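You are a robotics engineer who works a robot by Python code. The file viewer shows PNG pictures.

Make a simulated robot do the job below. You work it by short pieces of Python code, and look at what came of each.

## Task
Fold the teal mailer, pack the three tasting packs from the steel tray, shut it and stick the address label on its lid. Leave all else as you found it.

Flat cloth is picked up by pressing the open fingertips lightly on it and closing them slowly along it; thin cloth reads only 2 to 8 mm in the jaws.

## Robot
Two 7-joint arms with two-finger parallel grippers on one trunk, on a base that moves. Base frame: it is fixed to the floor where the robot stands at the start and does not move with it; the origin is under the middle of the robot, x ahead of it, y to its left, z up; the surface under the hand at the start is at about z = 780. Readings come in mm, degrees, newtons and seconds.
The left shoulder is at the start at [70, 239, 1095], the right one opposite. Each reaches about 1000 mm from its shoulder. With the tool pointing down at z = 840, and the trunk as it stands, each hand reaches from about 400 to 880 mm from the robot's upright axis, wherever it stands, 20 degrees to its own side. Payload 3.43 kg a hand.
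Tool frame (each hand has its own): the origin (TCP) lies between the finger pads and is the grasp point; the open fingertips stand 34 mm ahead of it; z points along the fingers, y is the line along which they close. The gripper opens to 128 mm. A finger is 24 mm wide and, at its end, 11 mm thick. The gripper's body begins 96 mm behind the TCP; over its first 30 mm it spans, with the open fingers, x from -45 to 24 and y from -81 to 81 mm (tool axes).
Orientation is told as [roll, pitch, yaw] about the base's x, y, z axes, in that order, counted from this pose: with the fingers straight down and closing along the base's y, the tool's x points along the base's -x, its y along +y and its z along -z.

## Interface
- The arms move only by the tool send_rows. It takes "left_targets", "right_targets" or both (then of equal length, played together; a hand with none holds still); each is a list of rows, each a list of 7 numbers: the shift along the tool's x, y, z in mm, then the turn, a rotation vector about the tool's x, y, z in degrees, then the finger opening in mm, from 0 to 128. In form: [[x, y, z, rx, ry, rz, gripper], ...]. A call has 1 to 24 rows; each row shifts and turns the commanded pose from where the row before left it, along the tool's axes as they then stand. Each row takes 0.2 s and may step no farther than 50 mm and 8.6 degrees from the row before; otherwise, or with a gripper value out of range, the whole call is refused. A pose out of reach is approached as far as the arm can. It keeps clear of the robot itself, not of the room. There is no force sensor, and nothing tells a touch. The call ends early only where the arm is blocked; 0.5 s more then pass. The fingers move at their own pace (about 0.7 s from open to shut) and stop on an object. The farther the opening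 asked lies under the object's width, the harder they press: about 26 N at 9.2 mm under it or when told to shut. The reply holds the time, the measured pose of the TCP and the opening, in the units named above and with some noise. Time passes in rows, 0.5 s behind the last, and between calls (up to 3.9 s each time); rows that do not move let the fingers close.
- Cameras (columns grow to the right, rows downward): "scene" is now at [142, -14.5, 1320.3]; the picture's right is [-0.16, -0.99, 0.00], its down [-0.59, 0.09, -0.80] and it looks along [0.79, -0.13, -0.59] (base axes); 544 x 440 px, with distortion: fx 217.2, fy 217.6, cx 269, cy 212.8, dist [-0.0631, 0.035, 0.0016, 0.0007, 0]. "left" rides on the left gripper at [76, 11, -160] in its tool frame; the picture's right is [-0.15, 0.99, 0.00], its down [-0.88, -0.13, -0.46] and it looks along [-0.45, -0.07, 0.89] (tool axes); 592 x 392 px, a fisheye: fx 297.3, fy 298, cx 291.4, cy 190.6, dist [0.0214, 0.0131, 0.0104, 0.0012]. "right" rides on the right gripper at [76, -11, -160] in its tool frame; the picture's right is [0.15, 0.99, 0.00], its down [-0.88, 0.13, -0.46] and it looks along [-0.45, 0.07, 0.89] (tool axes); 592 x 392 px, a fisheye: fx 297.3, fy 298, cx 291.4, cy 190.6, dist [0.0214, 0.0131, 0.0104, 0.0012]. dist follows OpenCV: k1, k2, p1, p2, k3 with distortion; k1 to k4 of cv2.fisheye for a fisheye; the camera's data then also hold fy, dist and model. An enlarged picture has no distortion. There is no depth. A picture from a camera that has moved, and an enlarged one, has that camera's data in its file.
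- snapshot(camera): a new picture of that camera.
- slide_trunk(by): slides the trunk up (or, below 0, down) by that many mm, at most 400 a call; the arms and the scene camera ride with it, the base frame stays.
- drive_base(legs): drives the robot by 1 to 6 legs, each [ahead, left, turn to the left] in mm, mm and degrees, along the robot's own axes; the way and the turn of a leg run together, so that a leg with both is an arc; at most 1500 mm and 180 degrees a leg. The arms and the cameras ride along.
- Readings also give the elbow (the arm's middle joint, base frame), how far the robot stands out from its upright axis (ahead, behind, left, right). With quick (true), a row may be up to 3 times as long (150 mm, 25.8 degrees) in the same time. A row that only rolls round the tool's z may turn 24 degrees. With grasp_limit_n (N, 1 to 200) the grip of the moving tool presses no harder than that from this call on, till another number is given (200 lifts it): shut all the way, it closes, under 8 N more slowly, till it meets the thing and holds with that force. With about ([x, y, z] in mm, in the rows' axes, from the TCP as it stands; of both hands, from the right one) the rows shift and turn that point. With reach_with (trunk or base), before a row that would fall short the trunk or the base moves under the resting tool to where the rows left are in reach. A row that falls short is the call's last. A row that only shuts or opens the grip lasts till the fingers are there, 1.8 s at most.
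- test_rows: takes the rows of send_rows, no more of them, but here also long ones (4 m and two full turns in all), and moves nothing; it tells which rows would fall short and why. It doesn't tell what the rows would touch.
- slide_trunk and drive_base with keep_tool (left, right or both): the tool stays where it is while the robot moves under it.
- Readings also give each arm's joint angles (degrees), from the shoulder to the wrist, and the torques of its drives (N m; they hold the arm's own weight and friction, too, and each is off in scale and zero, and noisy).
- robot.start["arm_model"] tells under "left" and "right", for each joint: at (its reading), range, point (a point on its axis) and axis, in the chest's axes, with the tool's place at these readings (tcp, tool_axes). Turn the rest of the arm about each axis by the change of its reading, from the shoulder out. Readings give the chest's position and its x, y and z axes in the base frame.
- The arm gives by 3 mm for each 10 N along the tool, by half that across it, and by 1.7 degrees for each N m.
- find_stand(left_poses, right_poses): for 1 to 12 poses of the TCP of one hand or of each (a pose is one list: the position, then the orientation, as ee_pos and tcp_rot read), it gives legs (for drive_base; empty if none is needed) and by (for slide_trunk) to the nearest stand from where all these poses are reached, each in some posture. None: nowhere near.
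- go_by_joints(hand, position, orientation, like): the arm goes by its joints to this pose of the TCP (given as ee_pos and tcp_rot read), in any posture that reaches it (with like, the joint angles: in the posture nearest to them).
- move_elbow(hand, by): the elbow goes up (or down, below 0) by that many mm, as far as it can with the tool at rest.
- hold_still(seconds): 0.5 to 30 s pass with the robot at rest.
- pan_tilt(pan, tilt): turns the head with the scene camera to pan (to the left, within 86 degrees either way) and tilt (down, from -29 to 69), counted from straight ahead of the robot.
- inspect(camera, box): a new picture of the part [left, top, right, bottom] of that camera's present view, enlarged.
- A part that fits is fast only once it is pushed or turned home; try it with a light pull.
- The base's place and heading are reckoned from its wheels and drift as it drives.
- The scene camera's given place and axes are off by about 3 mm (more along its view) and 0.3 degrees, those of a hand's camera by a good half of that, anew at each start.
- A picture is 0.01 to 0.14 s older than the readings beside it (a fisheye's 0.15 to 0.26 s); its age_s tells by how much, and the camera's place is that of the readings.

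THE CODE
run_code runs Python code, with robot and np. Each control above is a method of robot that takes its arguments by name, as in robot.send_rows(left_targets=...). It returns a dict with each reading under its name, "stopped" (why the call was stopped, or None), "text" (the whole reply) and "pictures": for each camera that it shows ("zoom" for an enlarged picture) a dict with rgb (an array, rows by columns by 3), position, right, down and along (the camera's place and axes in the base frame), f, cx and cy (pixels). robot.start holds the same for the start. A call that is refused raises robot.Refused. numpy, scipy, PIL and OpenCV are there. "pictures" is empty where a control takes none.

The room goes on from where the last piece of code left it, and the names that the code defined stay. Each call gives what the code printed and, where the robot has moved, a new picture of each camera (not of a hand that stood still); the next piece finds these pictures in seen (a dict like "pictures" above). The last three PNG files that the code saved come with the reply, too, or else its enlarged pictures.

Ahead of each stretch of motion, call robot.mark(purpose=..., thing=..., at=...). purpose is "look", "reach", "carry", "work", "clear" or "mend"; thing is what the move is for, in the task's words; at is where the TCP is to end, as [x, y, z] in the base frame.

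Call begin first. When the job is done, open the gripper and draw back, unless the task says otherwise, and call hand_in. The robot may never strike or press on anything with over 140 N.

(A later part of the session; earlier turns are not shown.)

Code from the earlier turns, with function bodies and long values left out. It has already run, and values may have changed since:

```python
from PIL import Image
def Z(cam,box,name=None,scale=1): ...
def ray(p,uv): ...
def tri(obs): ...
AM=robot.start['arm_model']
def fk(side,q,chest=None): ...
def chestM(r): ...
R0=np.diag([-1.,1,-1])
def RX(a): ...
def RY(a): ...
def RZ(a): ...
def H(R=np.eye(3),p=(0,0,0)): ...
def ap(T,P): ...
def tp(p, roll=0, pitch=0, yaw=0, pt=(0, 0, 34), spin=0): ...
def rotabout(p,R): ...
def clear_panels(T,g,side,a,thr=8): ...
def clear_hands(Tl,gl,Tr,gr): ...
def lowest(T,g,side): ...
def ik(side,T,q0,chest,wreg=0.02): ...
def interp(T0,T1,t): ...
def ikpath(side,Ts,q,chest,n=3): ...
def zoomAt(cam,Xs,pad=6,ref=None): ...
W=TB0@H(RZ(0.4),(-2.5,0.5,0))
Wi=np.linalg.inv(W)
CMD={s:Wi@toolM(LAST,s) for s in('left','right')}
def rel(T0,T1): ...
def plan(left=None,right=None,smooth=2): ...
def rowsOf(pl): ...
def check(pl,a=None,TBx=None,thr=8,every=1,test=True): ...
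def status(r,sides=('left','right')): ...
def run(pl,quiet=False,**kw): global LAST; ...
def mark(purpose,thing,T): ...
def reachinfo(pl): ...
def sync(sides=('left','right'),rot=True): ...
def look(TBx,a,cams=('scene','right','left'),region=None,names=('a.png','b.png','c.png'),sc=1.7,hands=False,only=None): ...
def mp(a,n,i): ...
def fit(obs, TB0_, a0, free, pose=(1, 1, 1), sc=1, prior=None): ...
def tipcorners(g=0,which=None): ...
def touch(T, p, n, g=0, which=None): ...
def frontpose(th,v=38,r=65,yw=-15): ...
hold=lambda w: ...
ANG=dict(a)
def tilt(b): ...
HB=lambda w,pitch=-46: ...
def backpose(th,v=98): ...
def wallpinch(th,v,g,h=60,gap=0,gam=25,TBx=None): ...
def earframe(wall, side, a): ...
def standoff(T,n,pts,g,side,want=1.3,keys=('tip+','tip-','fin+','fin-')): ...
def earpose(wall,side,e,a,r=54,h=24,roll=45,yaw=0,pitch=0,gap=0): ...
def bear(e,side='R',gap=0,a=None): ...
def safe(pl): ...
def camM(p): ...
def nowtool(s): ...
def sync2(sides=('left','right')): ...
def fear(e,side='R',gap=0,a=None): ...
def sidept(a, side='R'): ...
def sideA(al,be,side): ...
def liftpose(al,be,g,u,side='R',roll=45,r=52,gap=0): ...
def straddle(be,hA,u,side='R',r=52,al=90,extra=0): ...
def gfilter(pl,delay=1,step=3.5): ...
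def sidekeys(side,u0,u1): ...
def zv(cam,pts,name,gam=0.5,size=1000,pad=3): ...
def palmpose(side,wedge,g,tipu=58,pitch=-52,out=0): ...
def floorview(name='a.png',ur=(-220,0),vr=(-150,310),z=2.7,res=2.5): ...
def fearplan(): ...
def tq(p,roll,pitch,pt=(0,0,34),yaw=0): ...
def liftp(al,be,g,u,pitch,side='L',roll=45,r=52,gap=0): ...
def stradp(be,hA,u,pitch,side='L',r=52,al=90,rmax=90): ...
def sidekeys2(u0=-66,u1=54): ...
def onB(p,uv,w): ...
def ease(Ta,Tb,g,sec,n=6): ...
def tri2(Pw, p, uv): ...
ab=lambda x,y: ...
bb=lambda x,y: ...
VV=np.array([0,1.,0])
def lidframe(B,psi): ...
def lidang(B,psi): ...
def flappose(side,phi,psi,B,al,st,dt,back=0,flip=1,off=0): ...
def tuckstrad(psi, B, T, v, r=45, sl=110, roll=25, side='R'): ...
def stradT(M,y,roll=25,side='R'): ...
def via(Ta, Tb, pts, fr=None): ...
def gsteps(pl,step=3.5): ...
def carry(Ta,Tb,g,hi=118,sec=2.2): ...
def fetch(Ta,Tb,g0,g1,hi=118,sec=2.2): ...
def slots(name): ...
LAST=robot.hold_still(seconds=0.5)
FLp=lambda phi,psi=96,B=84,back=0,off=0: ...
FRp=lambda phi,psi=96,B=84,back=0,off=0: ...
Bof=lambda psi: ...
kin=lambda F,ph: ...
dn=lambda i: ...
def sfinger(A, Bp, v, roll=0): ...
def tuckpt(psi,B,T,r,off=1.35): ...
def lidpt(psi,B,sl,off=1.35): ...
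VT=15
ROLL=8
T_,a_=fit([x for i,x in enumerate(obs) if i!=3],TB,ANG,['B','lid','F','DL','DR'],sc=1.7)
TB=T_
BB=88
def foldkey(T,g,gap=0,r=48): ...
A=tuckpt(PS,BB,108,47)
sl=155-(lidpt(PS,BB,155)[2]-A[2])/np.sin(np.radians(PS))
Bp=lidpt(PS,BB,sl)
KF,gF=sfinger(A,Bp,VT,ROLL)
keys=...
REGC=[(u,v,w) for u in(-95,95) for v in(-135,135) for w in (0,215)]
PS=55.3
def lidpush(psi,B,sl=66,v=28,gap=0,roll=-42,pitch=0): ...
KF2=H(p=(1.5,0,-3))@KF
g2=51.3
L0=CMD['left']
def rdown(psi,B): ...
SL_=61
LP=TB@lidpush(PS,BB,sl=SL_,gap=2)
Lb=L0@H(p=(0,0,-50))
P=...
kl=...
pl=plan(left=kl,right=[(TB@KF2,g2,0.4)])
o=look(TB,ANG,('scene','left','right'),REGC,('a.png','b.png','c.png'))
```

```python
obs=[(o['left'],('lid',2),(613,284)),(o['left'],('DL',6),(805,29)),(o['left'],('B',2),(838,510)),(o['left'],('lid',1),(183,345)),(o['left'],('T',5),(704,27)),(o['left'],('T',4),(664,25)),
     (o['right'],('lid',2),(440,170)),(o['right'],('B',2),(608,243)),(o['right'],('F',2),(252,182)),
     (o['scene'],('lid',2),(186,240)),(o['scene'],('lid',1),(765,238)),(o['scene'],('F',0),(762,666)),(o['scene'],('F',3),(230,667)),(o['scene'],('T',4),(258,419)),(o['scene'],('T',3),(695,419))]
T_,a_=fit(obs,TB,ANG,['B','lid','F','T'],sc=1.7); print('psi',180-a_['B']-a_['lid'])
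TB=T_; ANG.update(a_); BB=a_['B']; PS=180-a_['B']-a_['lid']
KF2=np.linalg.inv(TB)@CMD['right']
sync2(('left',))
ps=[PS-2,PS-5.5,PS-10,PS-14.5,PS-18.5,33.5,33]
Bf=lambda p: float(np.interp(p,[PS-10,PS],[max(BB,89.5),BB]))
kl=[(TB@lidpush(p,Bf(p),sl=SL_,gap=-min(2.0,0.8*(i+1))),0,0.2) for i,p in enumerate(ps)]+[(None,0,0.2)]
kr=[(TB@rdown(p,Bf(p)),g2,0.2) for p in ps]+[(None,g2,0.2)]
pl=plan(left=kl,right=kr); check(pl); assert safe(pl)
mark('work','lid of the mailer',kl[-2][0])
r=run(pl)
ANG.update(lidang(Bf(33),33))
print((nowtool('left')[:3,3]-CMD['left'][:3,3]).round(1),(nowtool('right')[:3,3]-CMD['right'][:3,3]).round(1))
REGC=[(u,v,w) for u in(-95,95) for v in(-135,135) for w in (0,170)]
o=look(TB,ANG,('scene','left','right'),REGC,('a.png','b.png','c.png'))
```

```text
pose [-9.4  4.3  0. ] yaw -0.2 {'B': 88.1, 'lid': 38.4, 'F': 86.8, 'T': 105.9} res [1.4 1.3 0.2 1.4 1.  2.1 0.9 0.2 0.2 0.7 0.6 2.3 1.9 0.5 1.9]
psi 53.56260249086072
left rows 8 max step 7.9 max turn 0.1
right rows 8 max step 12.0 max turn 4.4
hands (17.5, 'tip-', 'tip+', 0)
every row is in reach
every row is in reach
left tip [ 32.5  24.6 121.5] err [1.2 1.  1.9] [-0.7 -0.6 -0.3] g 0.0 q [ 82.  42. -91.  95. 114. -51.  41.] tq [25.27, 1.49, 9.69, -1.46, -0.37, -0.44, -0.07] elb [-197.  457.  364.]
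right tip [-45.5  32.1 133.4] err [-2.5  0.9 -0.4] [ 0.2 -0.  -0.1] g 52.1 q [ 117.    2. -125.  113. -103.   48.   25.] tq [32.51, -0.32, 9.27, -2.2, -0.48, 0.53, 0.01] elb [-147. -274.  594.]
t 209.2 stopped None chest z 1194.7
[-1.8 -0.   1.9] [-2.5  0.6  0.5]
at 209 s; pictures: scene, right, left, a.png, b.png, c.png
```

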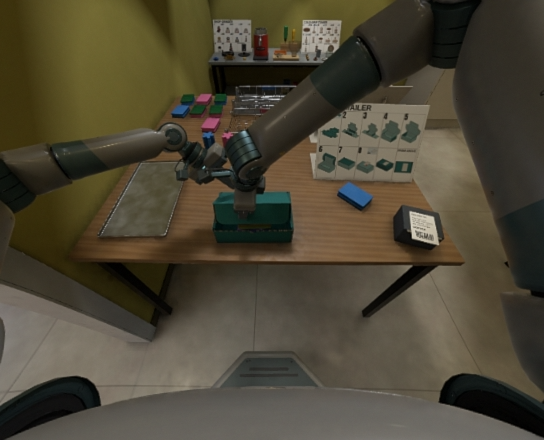

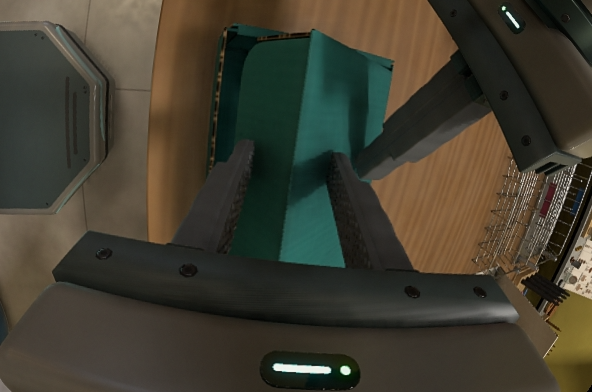

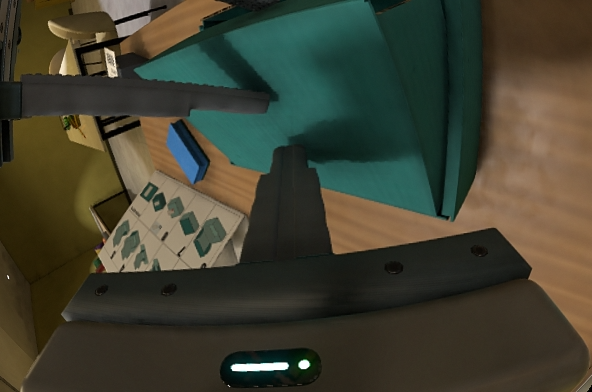

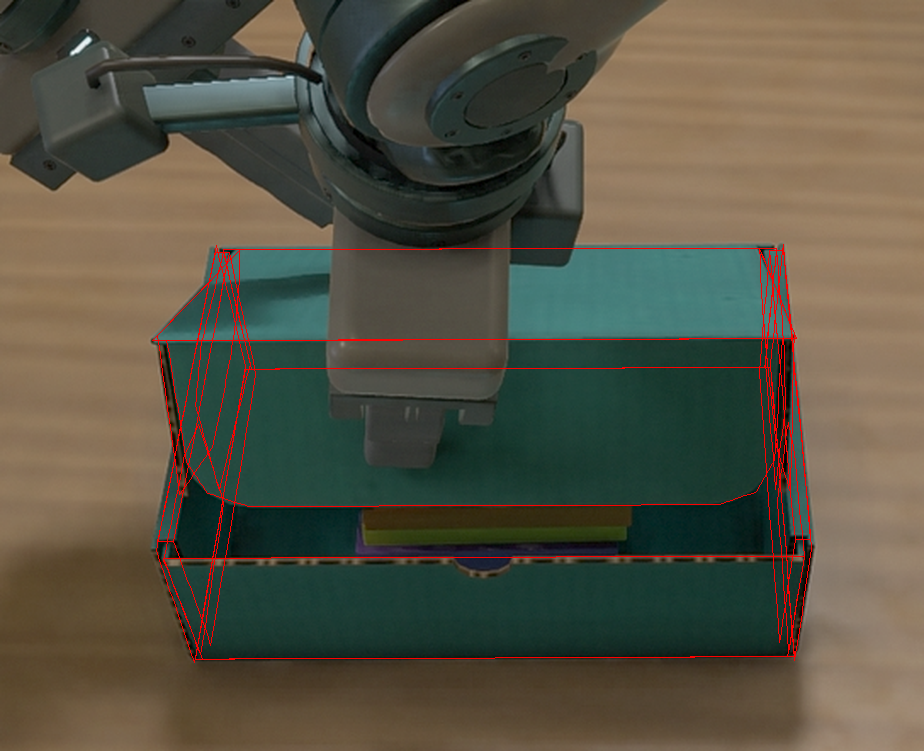

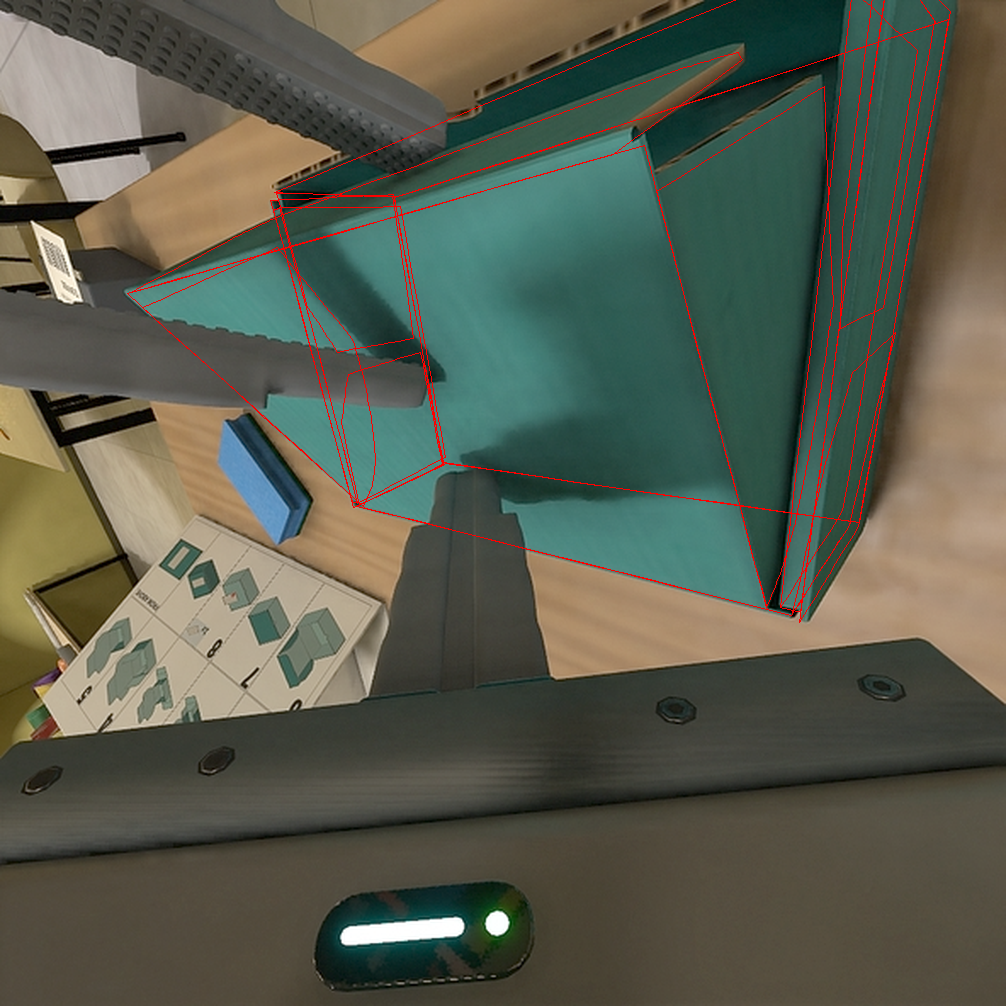

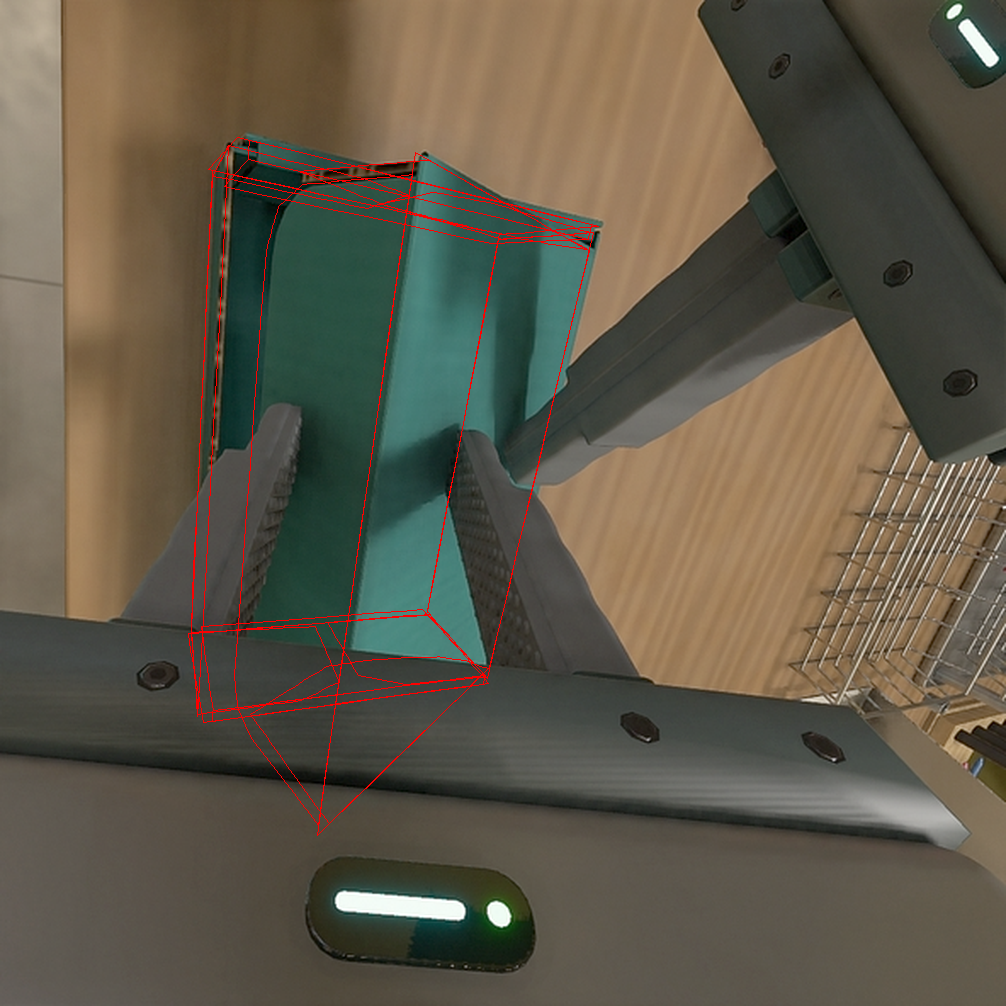

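```python
LBR=[(u,v,w) for u in(-130,70) for v in(-640,-460) for w in(0,90)]
def zw(cam,pts,name,gam=0.6,size=1000,pad=3):
    ref=robot.snapshot(camera=cam)['pictures'][cam]
    p=zoomAt(cam,ap(W,pts),pad=pad,ref=ref); im=Image.fromarray((255*(p['rgb']/255.)**gam).astype(np.uint8))
    s=size/im.width; im.resize((size,int(im.height*s)),Image.LANCZOS).save(name); return p
LS=zw('scene',LBR,'a.png'); LL=zw('left',LBR,'b.png')
print(LS['rgb'].shape,LL['rgb'].shape,ap(Wi,LS['position']),ap(Wi,LL['position']))
ref=robot.snapshot(camera='scene')['pictures']['scene']
p=Z('scene',[312,140,430,185]); Image.fromarray(p['rgb']).resize((1200,int(1200*p['rgb'].shape[0]/p['rgb'].shape[1])),Image.LANCZOS).save('c.png')
```

```text
(442, 544, 3) (592, 592, 3) [-474.97625112  -40.23496595  621.        ] [-47.20915863 164.68620079 255.8       ]
at 209 s; pictures: a.png, b.png, c.png
```

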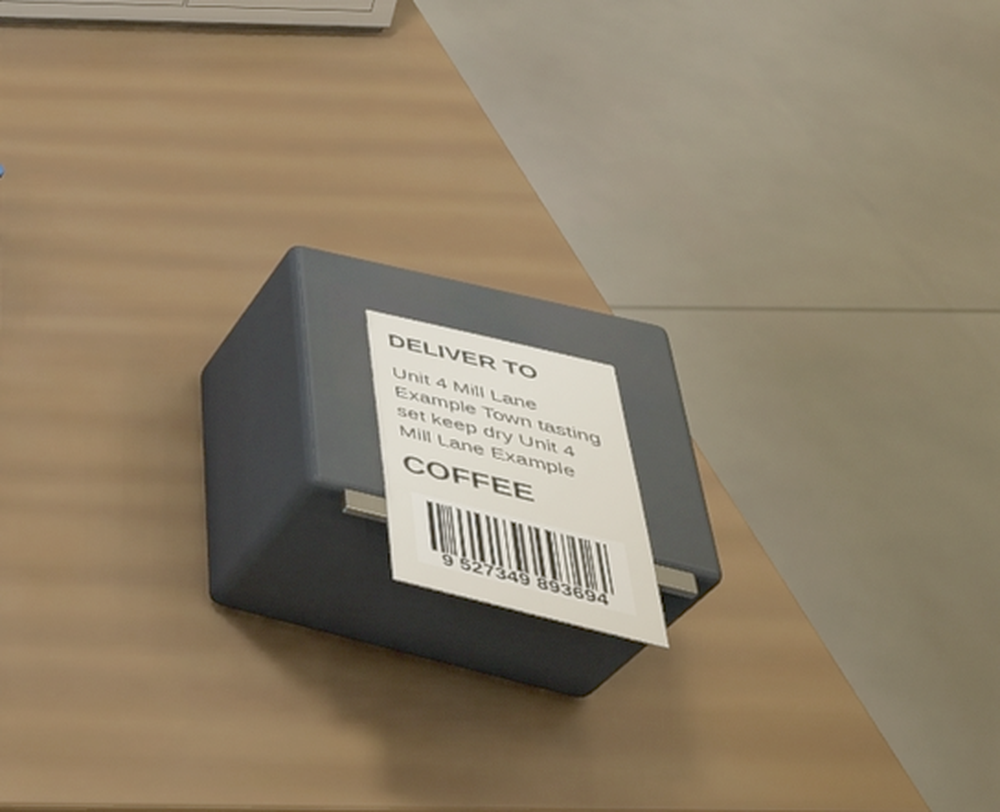

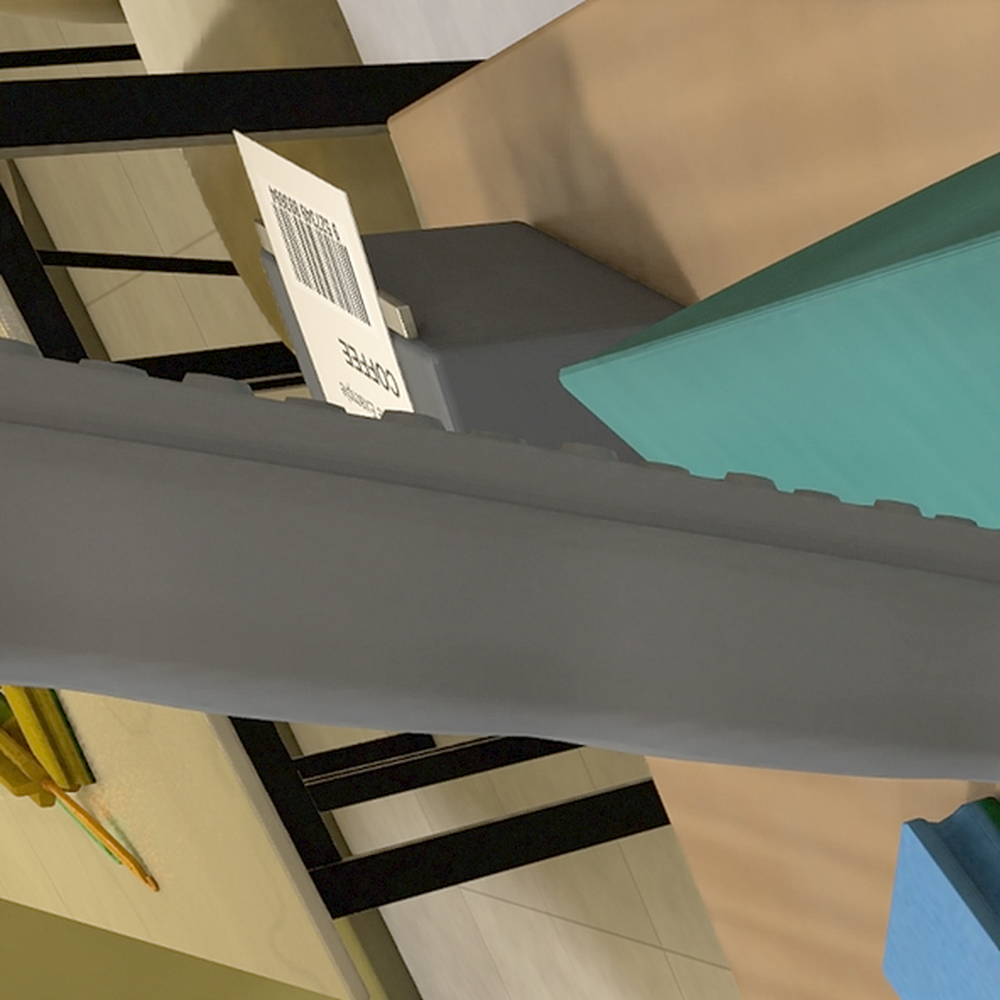

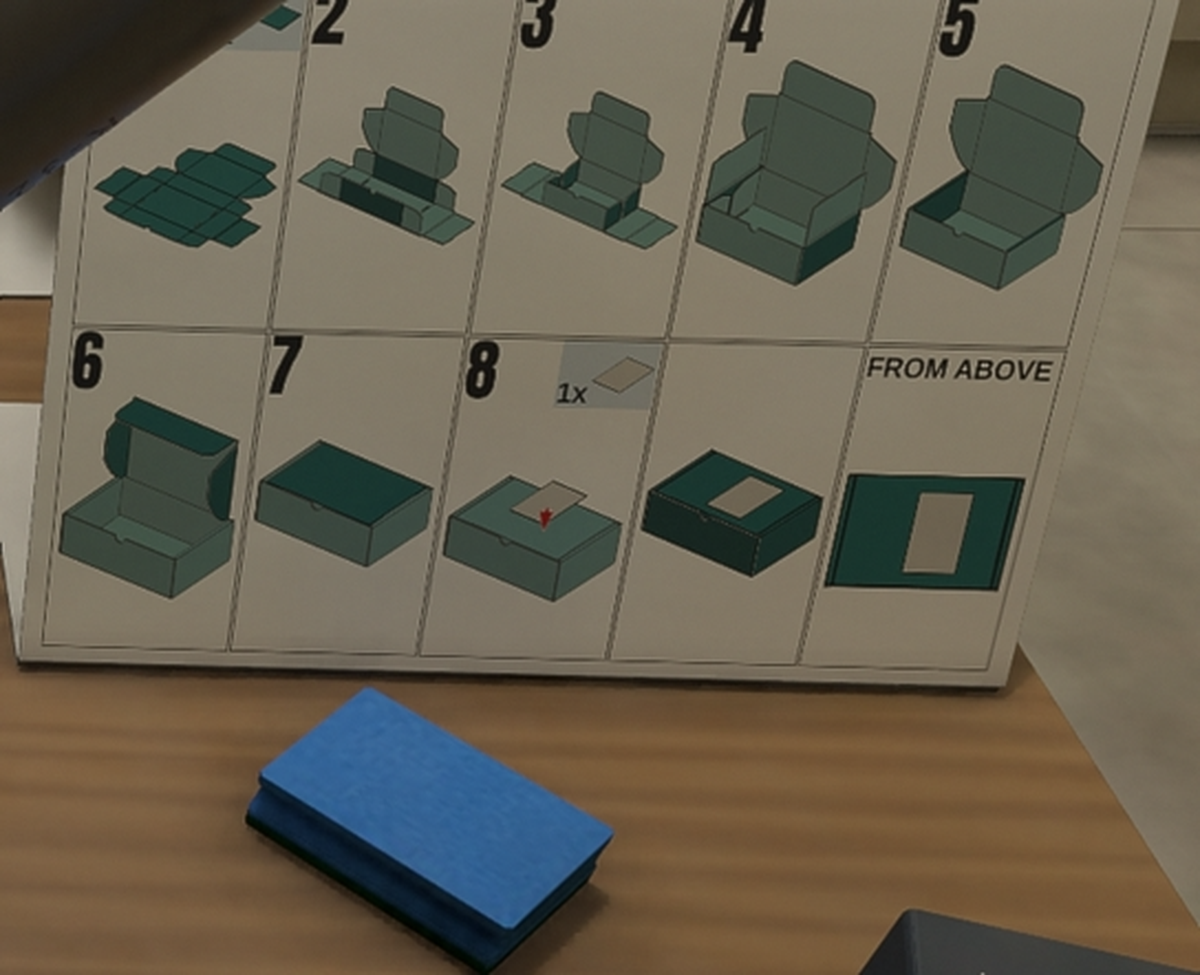

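```python
ks_=544/1000; kl_=592/1000
for nm,a,b in (('FR',(669,647),(233,130)),('FL',(393,579),(346,192))):
    X,e=tri([(LS,np.array(a)*ks_),(LL,np.array(b)*kl_)]); print(nm,ap(Wi,X).round(1),np.round(e,1))
def onW(p,uv,w):
    o_=ap(Wi,p['position']); d=Wi[:3,:3]@ray(p,uv); return o_+d*(w-o_[2])/d[2]
for nm,uv in (('foot FL',(212,603)),('foot FR',(584,697)),('foot BL',(201,375))): print(nm,onW(LS,np.array(uv)*ks_,0).round(1))
for w in (86,90,94):
    C4=np.array([onW(LS,np.array(uv)*ks_,w) for uv in ((366,310),(614,366),(669,647),(393,579))]); print(w,C4.round(1).tolist(),np.linalg.norm(C4-np.roll(C4,1,0),axis=1).round(1))
    print('   top',[onW(LS,np.array(uv)*ks_,w).round(1).tolist() for uv in ((297,248),(664,326),(719,574),(312,482),(345,504),(696,590))])
p=Z('scene',[388,156,422,180]); Image.fromarray(p['rgb']).resize((1000,int(1000*p['rgb'].shape[0]/p['rgb'].shape[1])),Image.LANCZOS).save('c.png')
```

```text
FR [-150.6 -550.7   74. ] [1.2 1.2]
FL [-125.4 -478.7   73.7] [1. 1.]
foot FL [ -86.2 -471.6    0. ]
foot FR [-124.2 -582.4    0. ]
foot BL [  14.5 -506.3    0. ]
86 [[-26.2, -507.4, 86.0], [-50.7, -578.2, 86.0], [-156.4, -540.6, 86.0], [-132.1, -469.7, 86.0]] [112.4  74.9 112.1  74.9]
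   top [[1.7, -495.8, 86.0], [-33.9, -603.4, 86.0], [-131.2, -569.1, 86.0], [-96.1, -460.2, 86.0], [-104.6, -466.9, 86.0], [-136.8, -559.1, 86.0]]
90 [[-29.5, -503.9, 90.0], [-53.9, -574.1, 90.0], [-158.8, -536.9, 90.0], [-134.6, -466.5, 90.0]] [111.6  74.3 111.3  74.4]
   top [[-1.8, -492.4, 90.0], [-37.2, -599.2, 90.0], [-133.7, -565.1, 90.0], [-99.0, -457.0, 90.0], [-107.3, -463.8, 90.0], [-139.3, -555.2, 90.0]]
94 [[-32.9, -500.4, 94.0], [-57.1, -570.1, 94.0], [-161.1, -533.2, 94.0], [-137.2, -463.3, 94.0]] [110.7  73.8 110.4  73.8]
   top [[-5.4, -489.0, 94.0], [-40.5, -595.0, 94.0], [-136.3, -561.2, 94.0], [-101.8, -453.9, 94.0], [-110.1, -460.6, 94.0], [-141.8, -551.3, 94.0]]
at 209 s; pictures: c.png
```

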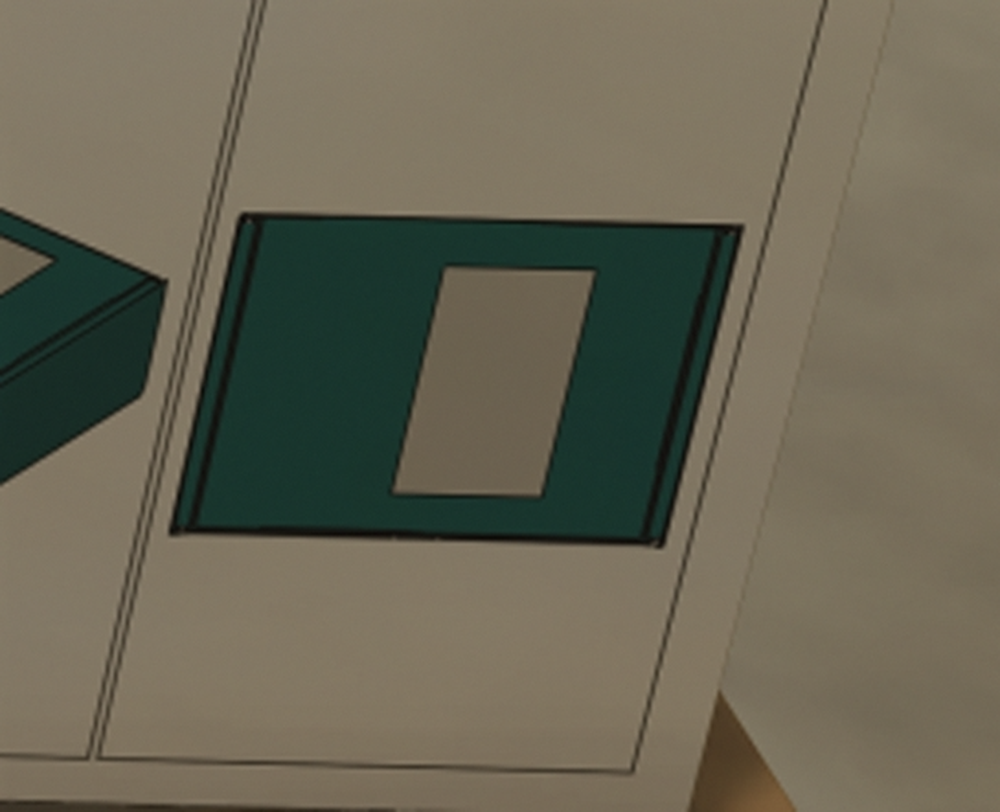

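```python
LABF=np.array([-138,-514.7,73.5]); LYAW=-19.2
def labpose(front,yaw,tilt=0,inn=20,spin=90,up=0):
    # level hand on the label's front edge; tilt>0 lowers the label's far end
    R=RZ(yaw)@RY(-90+tilt)@RZ(spin)@R0
    return H(R,np.array(front,float)+(inn-34)*R[:,2]+np.array([0,0,up]))
C=Wi@chestM(LAST)
for spin in (90,-90):
    Tg=labpose(LABF,LYAW,spin=spin); Tp=labpose(ap(TB,(-56,-20,98)),0,9,spin=spin)
    print('spin',spin,'camera side',Tg[:3,0].round(2))
    for seed in ([45,38,-92,130,-42,-95,94+spin],[45,38,-92,130,-42,-95,94-spin],[20,50,-60,130,-42,-70,0],[90,30,-130,130,-164,110,0]):
        q,e,pts=ik('right',Tg,np.array(seed,float),C); 
        print(' ',q.round(),round(e,1),pts[3].round(),end=' -> ')
        for t in np.linspace(0,1,6)[1:]: q,e,pts=ik('right',interp(Tg,Tp,t),q,C)
        print(q.round(),round(e,1),pts[3].round())
print(LAST['right_joint angles'])
```

```text
spin 90 camera side [-0.33 -0.94 -0.  ]
  [  52.   71. -121.  127.  -55.  -99.   38.] 0.0 [-424. -677.  302.] -> [  53.   11. -105.  120.  -33. -113.    3.] 0.0 [-204. -335.  154.]
  [  34.   73. -100.  127.  -57.  -93.   34.] 0.0 [-461. -681.  285.] -> [  43.   13.  -94.  120.  -41. -105.   -8.] 0.0 [-253. -347.  103.]
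  [  4.  72. -63. 127. -60. -83.  28.] 0.0 [-519. -678.  256.] -> [ 25.  11. -75. 120. -51. -89. -24.] 0.0 [-355. -334.   32.]
  [  91.   45. -147.  134. -164.  115. -120.] 114.4 [-229. -575.  392.] -> [  94.  -19. -147.  120. -154.  115. -108.] 6.4 [-139. -125.  416.]
spin -90 camera side [ 0.33  0.94 -0.  ]
  [-22.   0.  28. 127.  25. -17.  77.] 0.0 [-676. -296.    8.] -> [-17. -23. -29. 120. -52. -33. 110.] 0.0 [-624.  -97.   36.]
  [-31.  29.   6. 127. -55. -31. 172.] 0.1 [-708. -486.   78.] -> [ -5.  -7. -43. 120. -58. -54. 130.] 0.0 [-552. -206.   -8.]
  [-22.   0.  28. 127.  26. -17.  76.] 0.0 [-676. -295.    8.] -> [-17. -23. -29. 120. -52. -33. 110.] 0.0 [-624.  -97.   36.]
  [  91.   45. -147.  134. -164.  115.   60.] 114.5 [-229. -575.  392.] -> [  94.  -19. -147.  120. -154.  115.   72.] 6.4 [-139. -125.  416.]
[116.8, 2.5, -124.9, 113.4, -103.3, 48.3, 24.6]
at 209 s; pictures: none, as the robot has not moved
```

```python
ps=[31,27.5,24,21.5,20.5]
kl=[(TB@lidpush(p,89.5,sl=SL_,gap=-2.5),0,0.2) for p in ps]
kr=[(TB@rdown(p,89.5),g2,0.2) for p in ps]
pl=plan(left=kl,right=kr); assert safe(pl)
r=run(pl)
ANG.update(lidang(89.5,20.5))
REGC=[(u,v,w) for u in(-95,95) for v in(-135,135) for w in (0,140)]
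o=look(TB,ANG,('scene','right'),REGC,('a.png','c.png'))
```

```text
every row is in reach
left tip [ 24.6  25.2 108.5] err [-0.6  1.5  1.3] [-0.6 -0.3 -0.3] g 0.0 q [ 80.  42. -92.  95. 113. -50.  41.] tq [23.86, 2.8, 9.1, -1.29, -0.56, -0.25, -0.2] elb [-198.  457.  356.]
right tip [-54.2  32.  106.8] err [-2.1  1.  -1.1] [-0.2  0.  -0.2] g 52.0 q [ 113.   -2. -128.  121. -126.   59.   46.] tq [32.26, 0.08, 9.13, -1.31, -0.84, 0.64, 0.03] elb [-135. -242.  565.]
t 210.8 stopped None chest z 1194.2
at 211 s; pictures: scene, right, left, a.png, c.png
```

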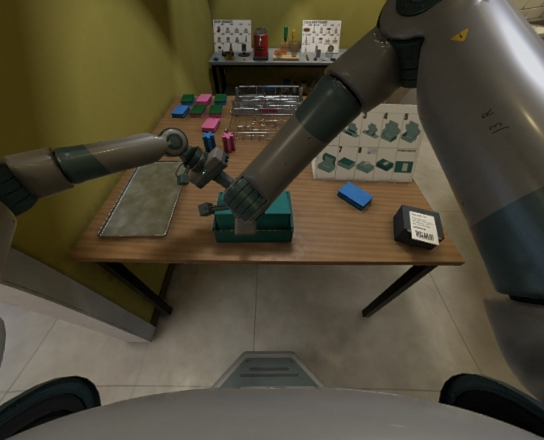

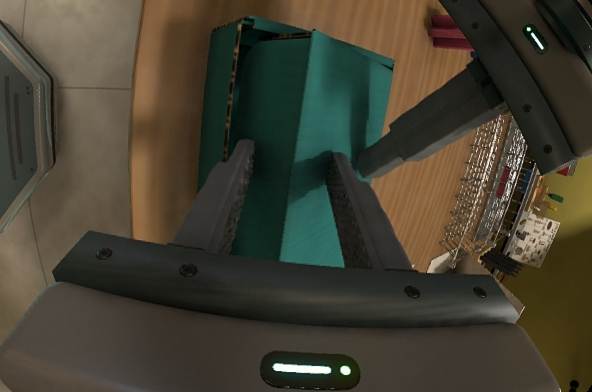

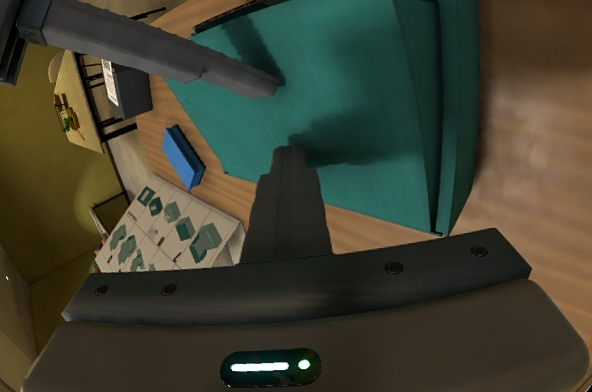

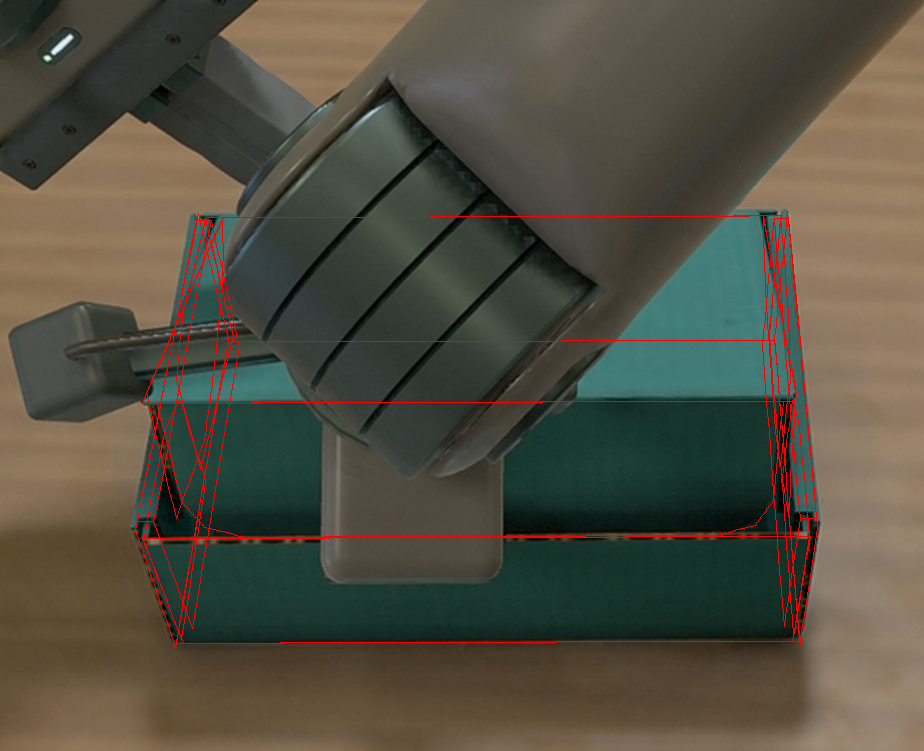

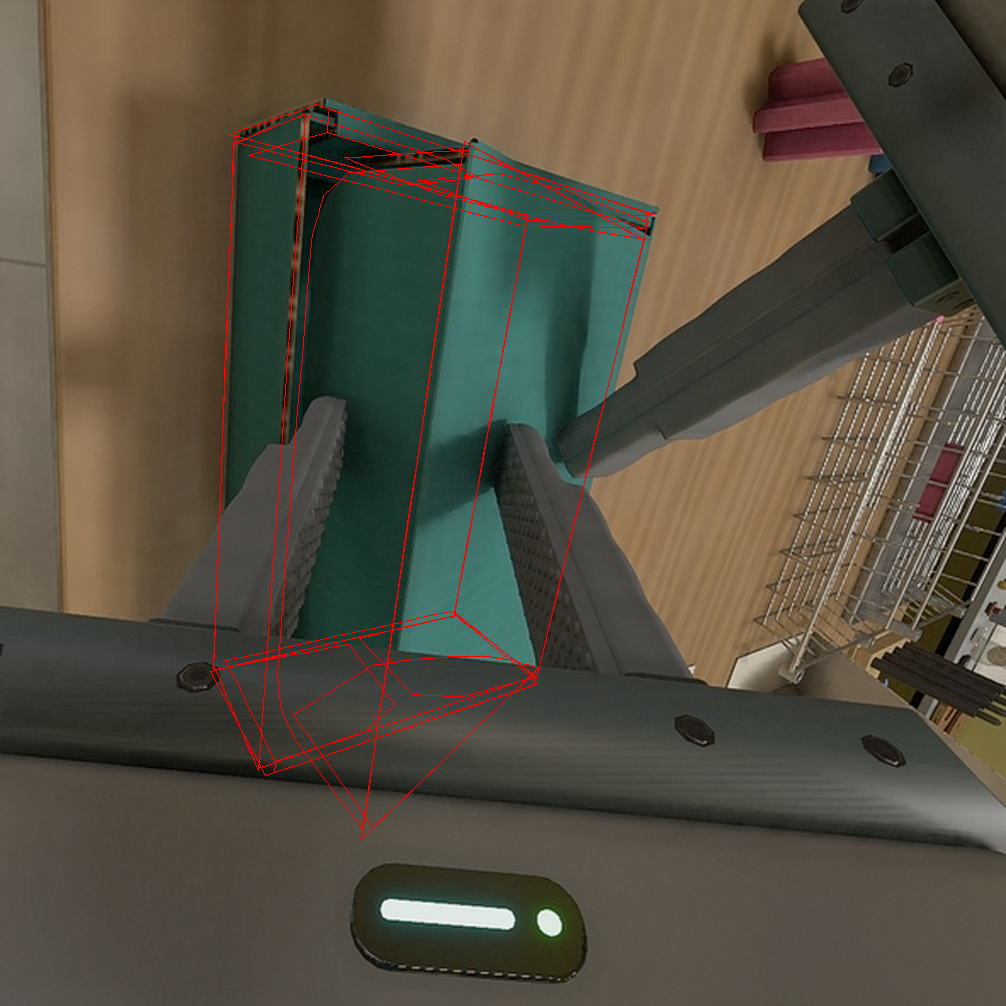

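```python
C=Wi@chestM(LAST); q=np.array(LAST['right_joint angles'])
R0_=CMD['right']; R1=R0_@H(p=(0,0,-38))
R2=tp((-95,-70,170),3,-28,0,spin=-90); 
q1=ikpath('right',[('R1',R1),('R2',R2)],q,C,n=6)
Tpre=labpose(LABF,LYAW,inn=-45,up=0)
for seed in ([52,71,-121,127,-55,-99,38],[34,73,-100,127,-57,-93,34]):
    q2,e,pts=ik('right',Tpre,np.array(seed,float),C); print('goal',q2.round(),e,pts[3].round(),np.linalg.norm(ap(Tpre,(0,0,-236))-ap(C,AM['right']['point'][1])))
    for t in np.linspace(0,1,11):
        T,pts,_=fk('right',q1+(q2-q1)*t,C); print('  ',round(t,1),ap(T,(0,0,34)).round(),T[:3,2].round(2),'elb',pts[3].round(),'low',min(lowest(T,50,'right').values()))
```

```text
right R1 [ 117.   -1. -126.  124. -123.   60.   46.] err 0.0 elbow [-151. -250.  593.]
right R2 [ 125.    9. -128.  133. -115.   56.   39.] err 0.0 elbow [-178. -325.  641.]
goal [  46.   70. -124.  132.  -62. -108.   35.] 0.0022406544599001183 [-435. -675.  285.] 380.8955370601595
   0.0 [-95. -70. 170.] [ 0.47  0.05 -0.88] elb [-178. -325.  641.] low 152.5
   0.1 [-169.  -37.  119.] [ 0.14  0.28 -0.95] elb [-157. -371.  586.] low 111.0
   0.2 [-231.    2.  110.] [-0.11  0.53 -0.84] elb [-149. -415.  529.] low 95.4
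   0.3 [-262.   34.  133.] [-0.23  0.77 -0.6 ] elb [-154. -458.  471.] low 106.1
   0.4 [-253.   48.  168.] [-0.16  0.94 -0.31] elb [-171. -498.  416.] low 132.1
   0.5 [-212.   30.  195.] [ 0.05  1.   -0.05] elb [-200. -536.  368.] low 122.6
   0.6 [-156.  -23.  199.] [0.36 0.93 0.11] elb [-238. -571.  328.] low 104.5
   0.7 [-107. -114.  177.] [0.67 0.72 0.16] elb [-283. -603.  299.] low 78.9
   0.8 [ -88. -233.  136.] [0.9  0.41 0.12] elb [-333. -631.  281.] low 46.3
   0.9 [-112. -367.   95.] [1.   0.04 0.04] elb [-385. -655.  277.] low 18.6
   1.0 [-180. -500.   73.] [ 0.94 -0.33 -0.  ] elb [-435. -675.  285.] low 6.5
goal [  29.   73. -103.  132.  -65. -101.   32.] 0.0019537212101099996 [-475. -680.  275.] 380.8955370601595
   0.0 [-95. -70. 170.] [ 0.47  0.05 -0.88] elb [-178. -325.  641.] low 152.5
   0.1 [-176.  -25.  119.] [ 0.13  0.3  -0.94] elb [-153. -372.  575.] low 111.7
   0.2 [-241.   21.  116.] [-0.14  0.57 -0.81] elb [-144. -417.  506.] low 100.6
   0.3 [-272.   56.  147.] [-0.25  0.8  -0.54] elb [-152. -461.  438.] low 118.7
   0.4 [-260.   67.  187.] [-0.17  0.96 -0.23] elb [-176. -502.  376.] low 138.9
   0.5 [-215.   45.  215.] [0.06 1.   0.03] elb [-213. -541.  322.] low 129.5
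   0.6 [-156.  -15.  216.] [0.38 0.91 0.19] elb [-261. -577.  282.] low 102.2
   0.7 [-107. -110.  187.] [0.69 0.69 0.22] elb [-315. -609.  256.] low 73.5
   0.8 [ -90. -232.  141.] [0.91 0.38 0.15] elb [-372. -637.  247.] low 41.7
   0.9 [-115. -367.   97.] [1.   0.02 0.06] elb [-427. -661.  253.] low 17.2
   1.0 [-180. -500.   73.] [ 0.94 -0.33 -0.  ] elb [-475. -680.  275.] low 6.5
at 211 s; pictures: none, as the robot has not moved
```

```python
q2,e,pts=ik('right',Tpre,np.array([40,72,-112,132,-63,-104,33.]),C); print(q2.round())
def jpath(q1,q2,show=False):
    P=[]; 
    for t in np.linspace(0,1,21):
        T,pts,_=fk('right',q1+(q2-q1)*t,C); P.append(ap(T,(0,0,34)))
        if show and round(t*20)%2==0: print('  ',round(t,1),P[-1].round(),T[:3,2].round(2),'elb',pts[3].round(),'low',min(lowest(T,30,'right').values()))
    P=np.array(P); d=P[-1]-P[0]; L=np.linalg.norm(d); d/=L
    return round(np.linalg.norm(np.diff(P,axis=0),axis=1).sum()),round(L),round(np.linalg.norm(np.cross(P-P[0],d),axis=1).max()),P[:,2].min().round()
for p,roll,pitch in (((-95,-70,170),3,-28),((-80,-120,170),30,-25),((-80,-180,170),40,-25),((-60,-220,170),50,-25),((-60,-260,150),55,-30),((-60,-260,150),55,-10),((-40,-300,150),60,-30)):
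    R2=tp(p,roll,pitch,0,spin=-90); qq=q.copy()
    for Ta,Tb in ((R0_,R1),(R1,R2)):
        for t in np.linspace(0,1,9)[1:]: qq,e,pts=ik('right',interp(Ta,Tb,t),qq,C)
    print(p,roll,pitch,qq.round(),round(e,1),pts[3].round(),jpath(qq,q2))
```

```text
[  38.   72. -114.  132.  -64. -104.   33.]
(-95, -70, 170) 3 -28 [ 125.    9. -128.  133. -115.   56.   39.] 0.0 [-178. -325.  641.] (945, 449, 196, np.float64(74.0))
(-80, -120, 170) 30 -25 [ 122.   37. -139.  135. -137.   27.   27.] 0.0 [-229. -521.  585.] (745, 405, 149, np.float64(74.0))
(-80, -180, 170) 40 -25 [ 124.   50. -147.  131. -123.   10.   -1.] 0.1 [-290. -599.  554.] (578, 349, 85, np.float64(74.0))
(-60, -220, 170) 50 -25 [  98.   67. -116.  121.  -60.   24.  -75.] 0.0 [-351. -664.  430.] (388, 320, 69, np.float64(74.0))
(-60, -260, 150) 55 -30 [ 114.   64. -147.  116. -164.  -20.   20.] 11.8 [-348. -659.  471.] (512, 284, 117, np.float64(74.0))
(-60, -260, 150) 55 -10 [  88.   68. -105.  108.  -40.   42.  -88.] 0.0 [-353. -665.  400.] (405, 279, 116, np.float64(37.0))
(-40, -300, 150) 60 -30 [ 111.   64. -147.  104. -164.  -36.   20.] 10.9 [-345. -659.  463.] (462, 260, 113, np.float64(74.0))
at 211 s; pictures: none, as the robot has not moved
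```

```python
R2=tp((-60,-220,170),50,-25,0,spin=-90)
P=via(R1,R2,[(-84,5,165),(-80,-70,180),(-68,-165,178)],[0.1,0.42,0.8])
kr=[(R0_@H(p=(0,0,-10)),g2,0.25),(R1,g2,0.3)]+[(T,30,dt) for T,dt in zip(P,[.3,.55,.6])]+[(R2,30,0.5)]
kl=[(None,0,0.4)]+[(TB@lidpush(p,89,sl=SL_,gap=gp),0,dt) for p,gp,dt in ((17,-3,.25),(11,-3.5,.3),(5,-4,.3),(0,-4.5,.3),(-1.7,-6.5,.35))]
pl=plan(left=kl,right=kr); pl['right']=[(T,g2 if i<4 else 30) for i,(T,g) in enumerate(pl['right'])]
check(pl); check({'right':pl['right']},ANG,TB,thr=10,test=False); assert safe(pl)
mark('work','lid of the mailer',kl[-1][0])
r=run(pl)
ANG.update(lidang(87,-1.5)); ANG.update(T=87)
print((nowtool('left')[:3,3]-CMD['left'][:3,3]).round(1))
REGC=[(u,v,w) for u in(-100,100) for v in(-135,135) for w in (0,100)]
o=look(TB,ANG,('scene','right','left'),REGC,('a.png','b.png','c.png'))
```

```text
left rows 13 max step 4.4 max turn 0.0
right rows 13 max step 33.4 max turn 5.2
hands (39.5, 'tip-', 'tip+', 0)
every row is in reach
right rows 13 max step 33.4 max turn 5.2
hands (39.5, 'tip-', 'tip+', 0)
  right 0 {'lid': ('tip+', 8.4), 'T': ('tip-', 1.4)}
  right 1 {'T': ('tip-', 8.6)}
every row is in reach
left tip [22.7 25.4 85.8] err [0.1 1.6 5.2] [-0.4 -0.5 -0.3] g 0.0 q [ 78.  42. -92.  95. 112. -49.  39.] tq [21.17, 0.62, 7.92, -2.63, -0.77, -0.11, -0.21] elb [-202.  458.  343.]
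right tip [ -64.3 -220.4  168. ] err [-4.4 -0.2 -1.9] [-0.3 -0.1 -0.2] g 30.1 q [ 103.   67. -121.  123.  -61.   21.  -74.] tq [24.05, -5.57, 12.84, 0.86, 0.14, -0.78, 0.05] elb [-349. -667.  436.]
t 214.6 stopped None chest z 1193.6
[ 0.5 -0.8  5.1]
at 215 s; pictures: scene, right, left, a.png, b.png, c.png
```

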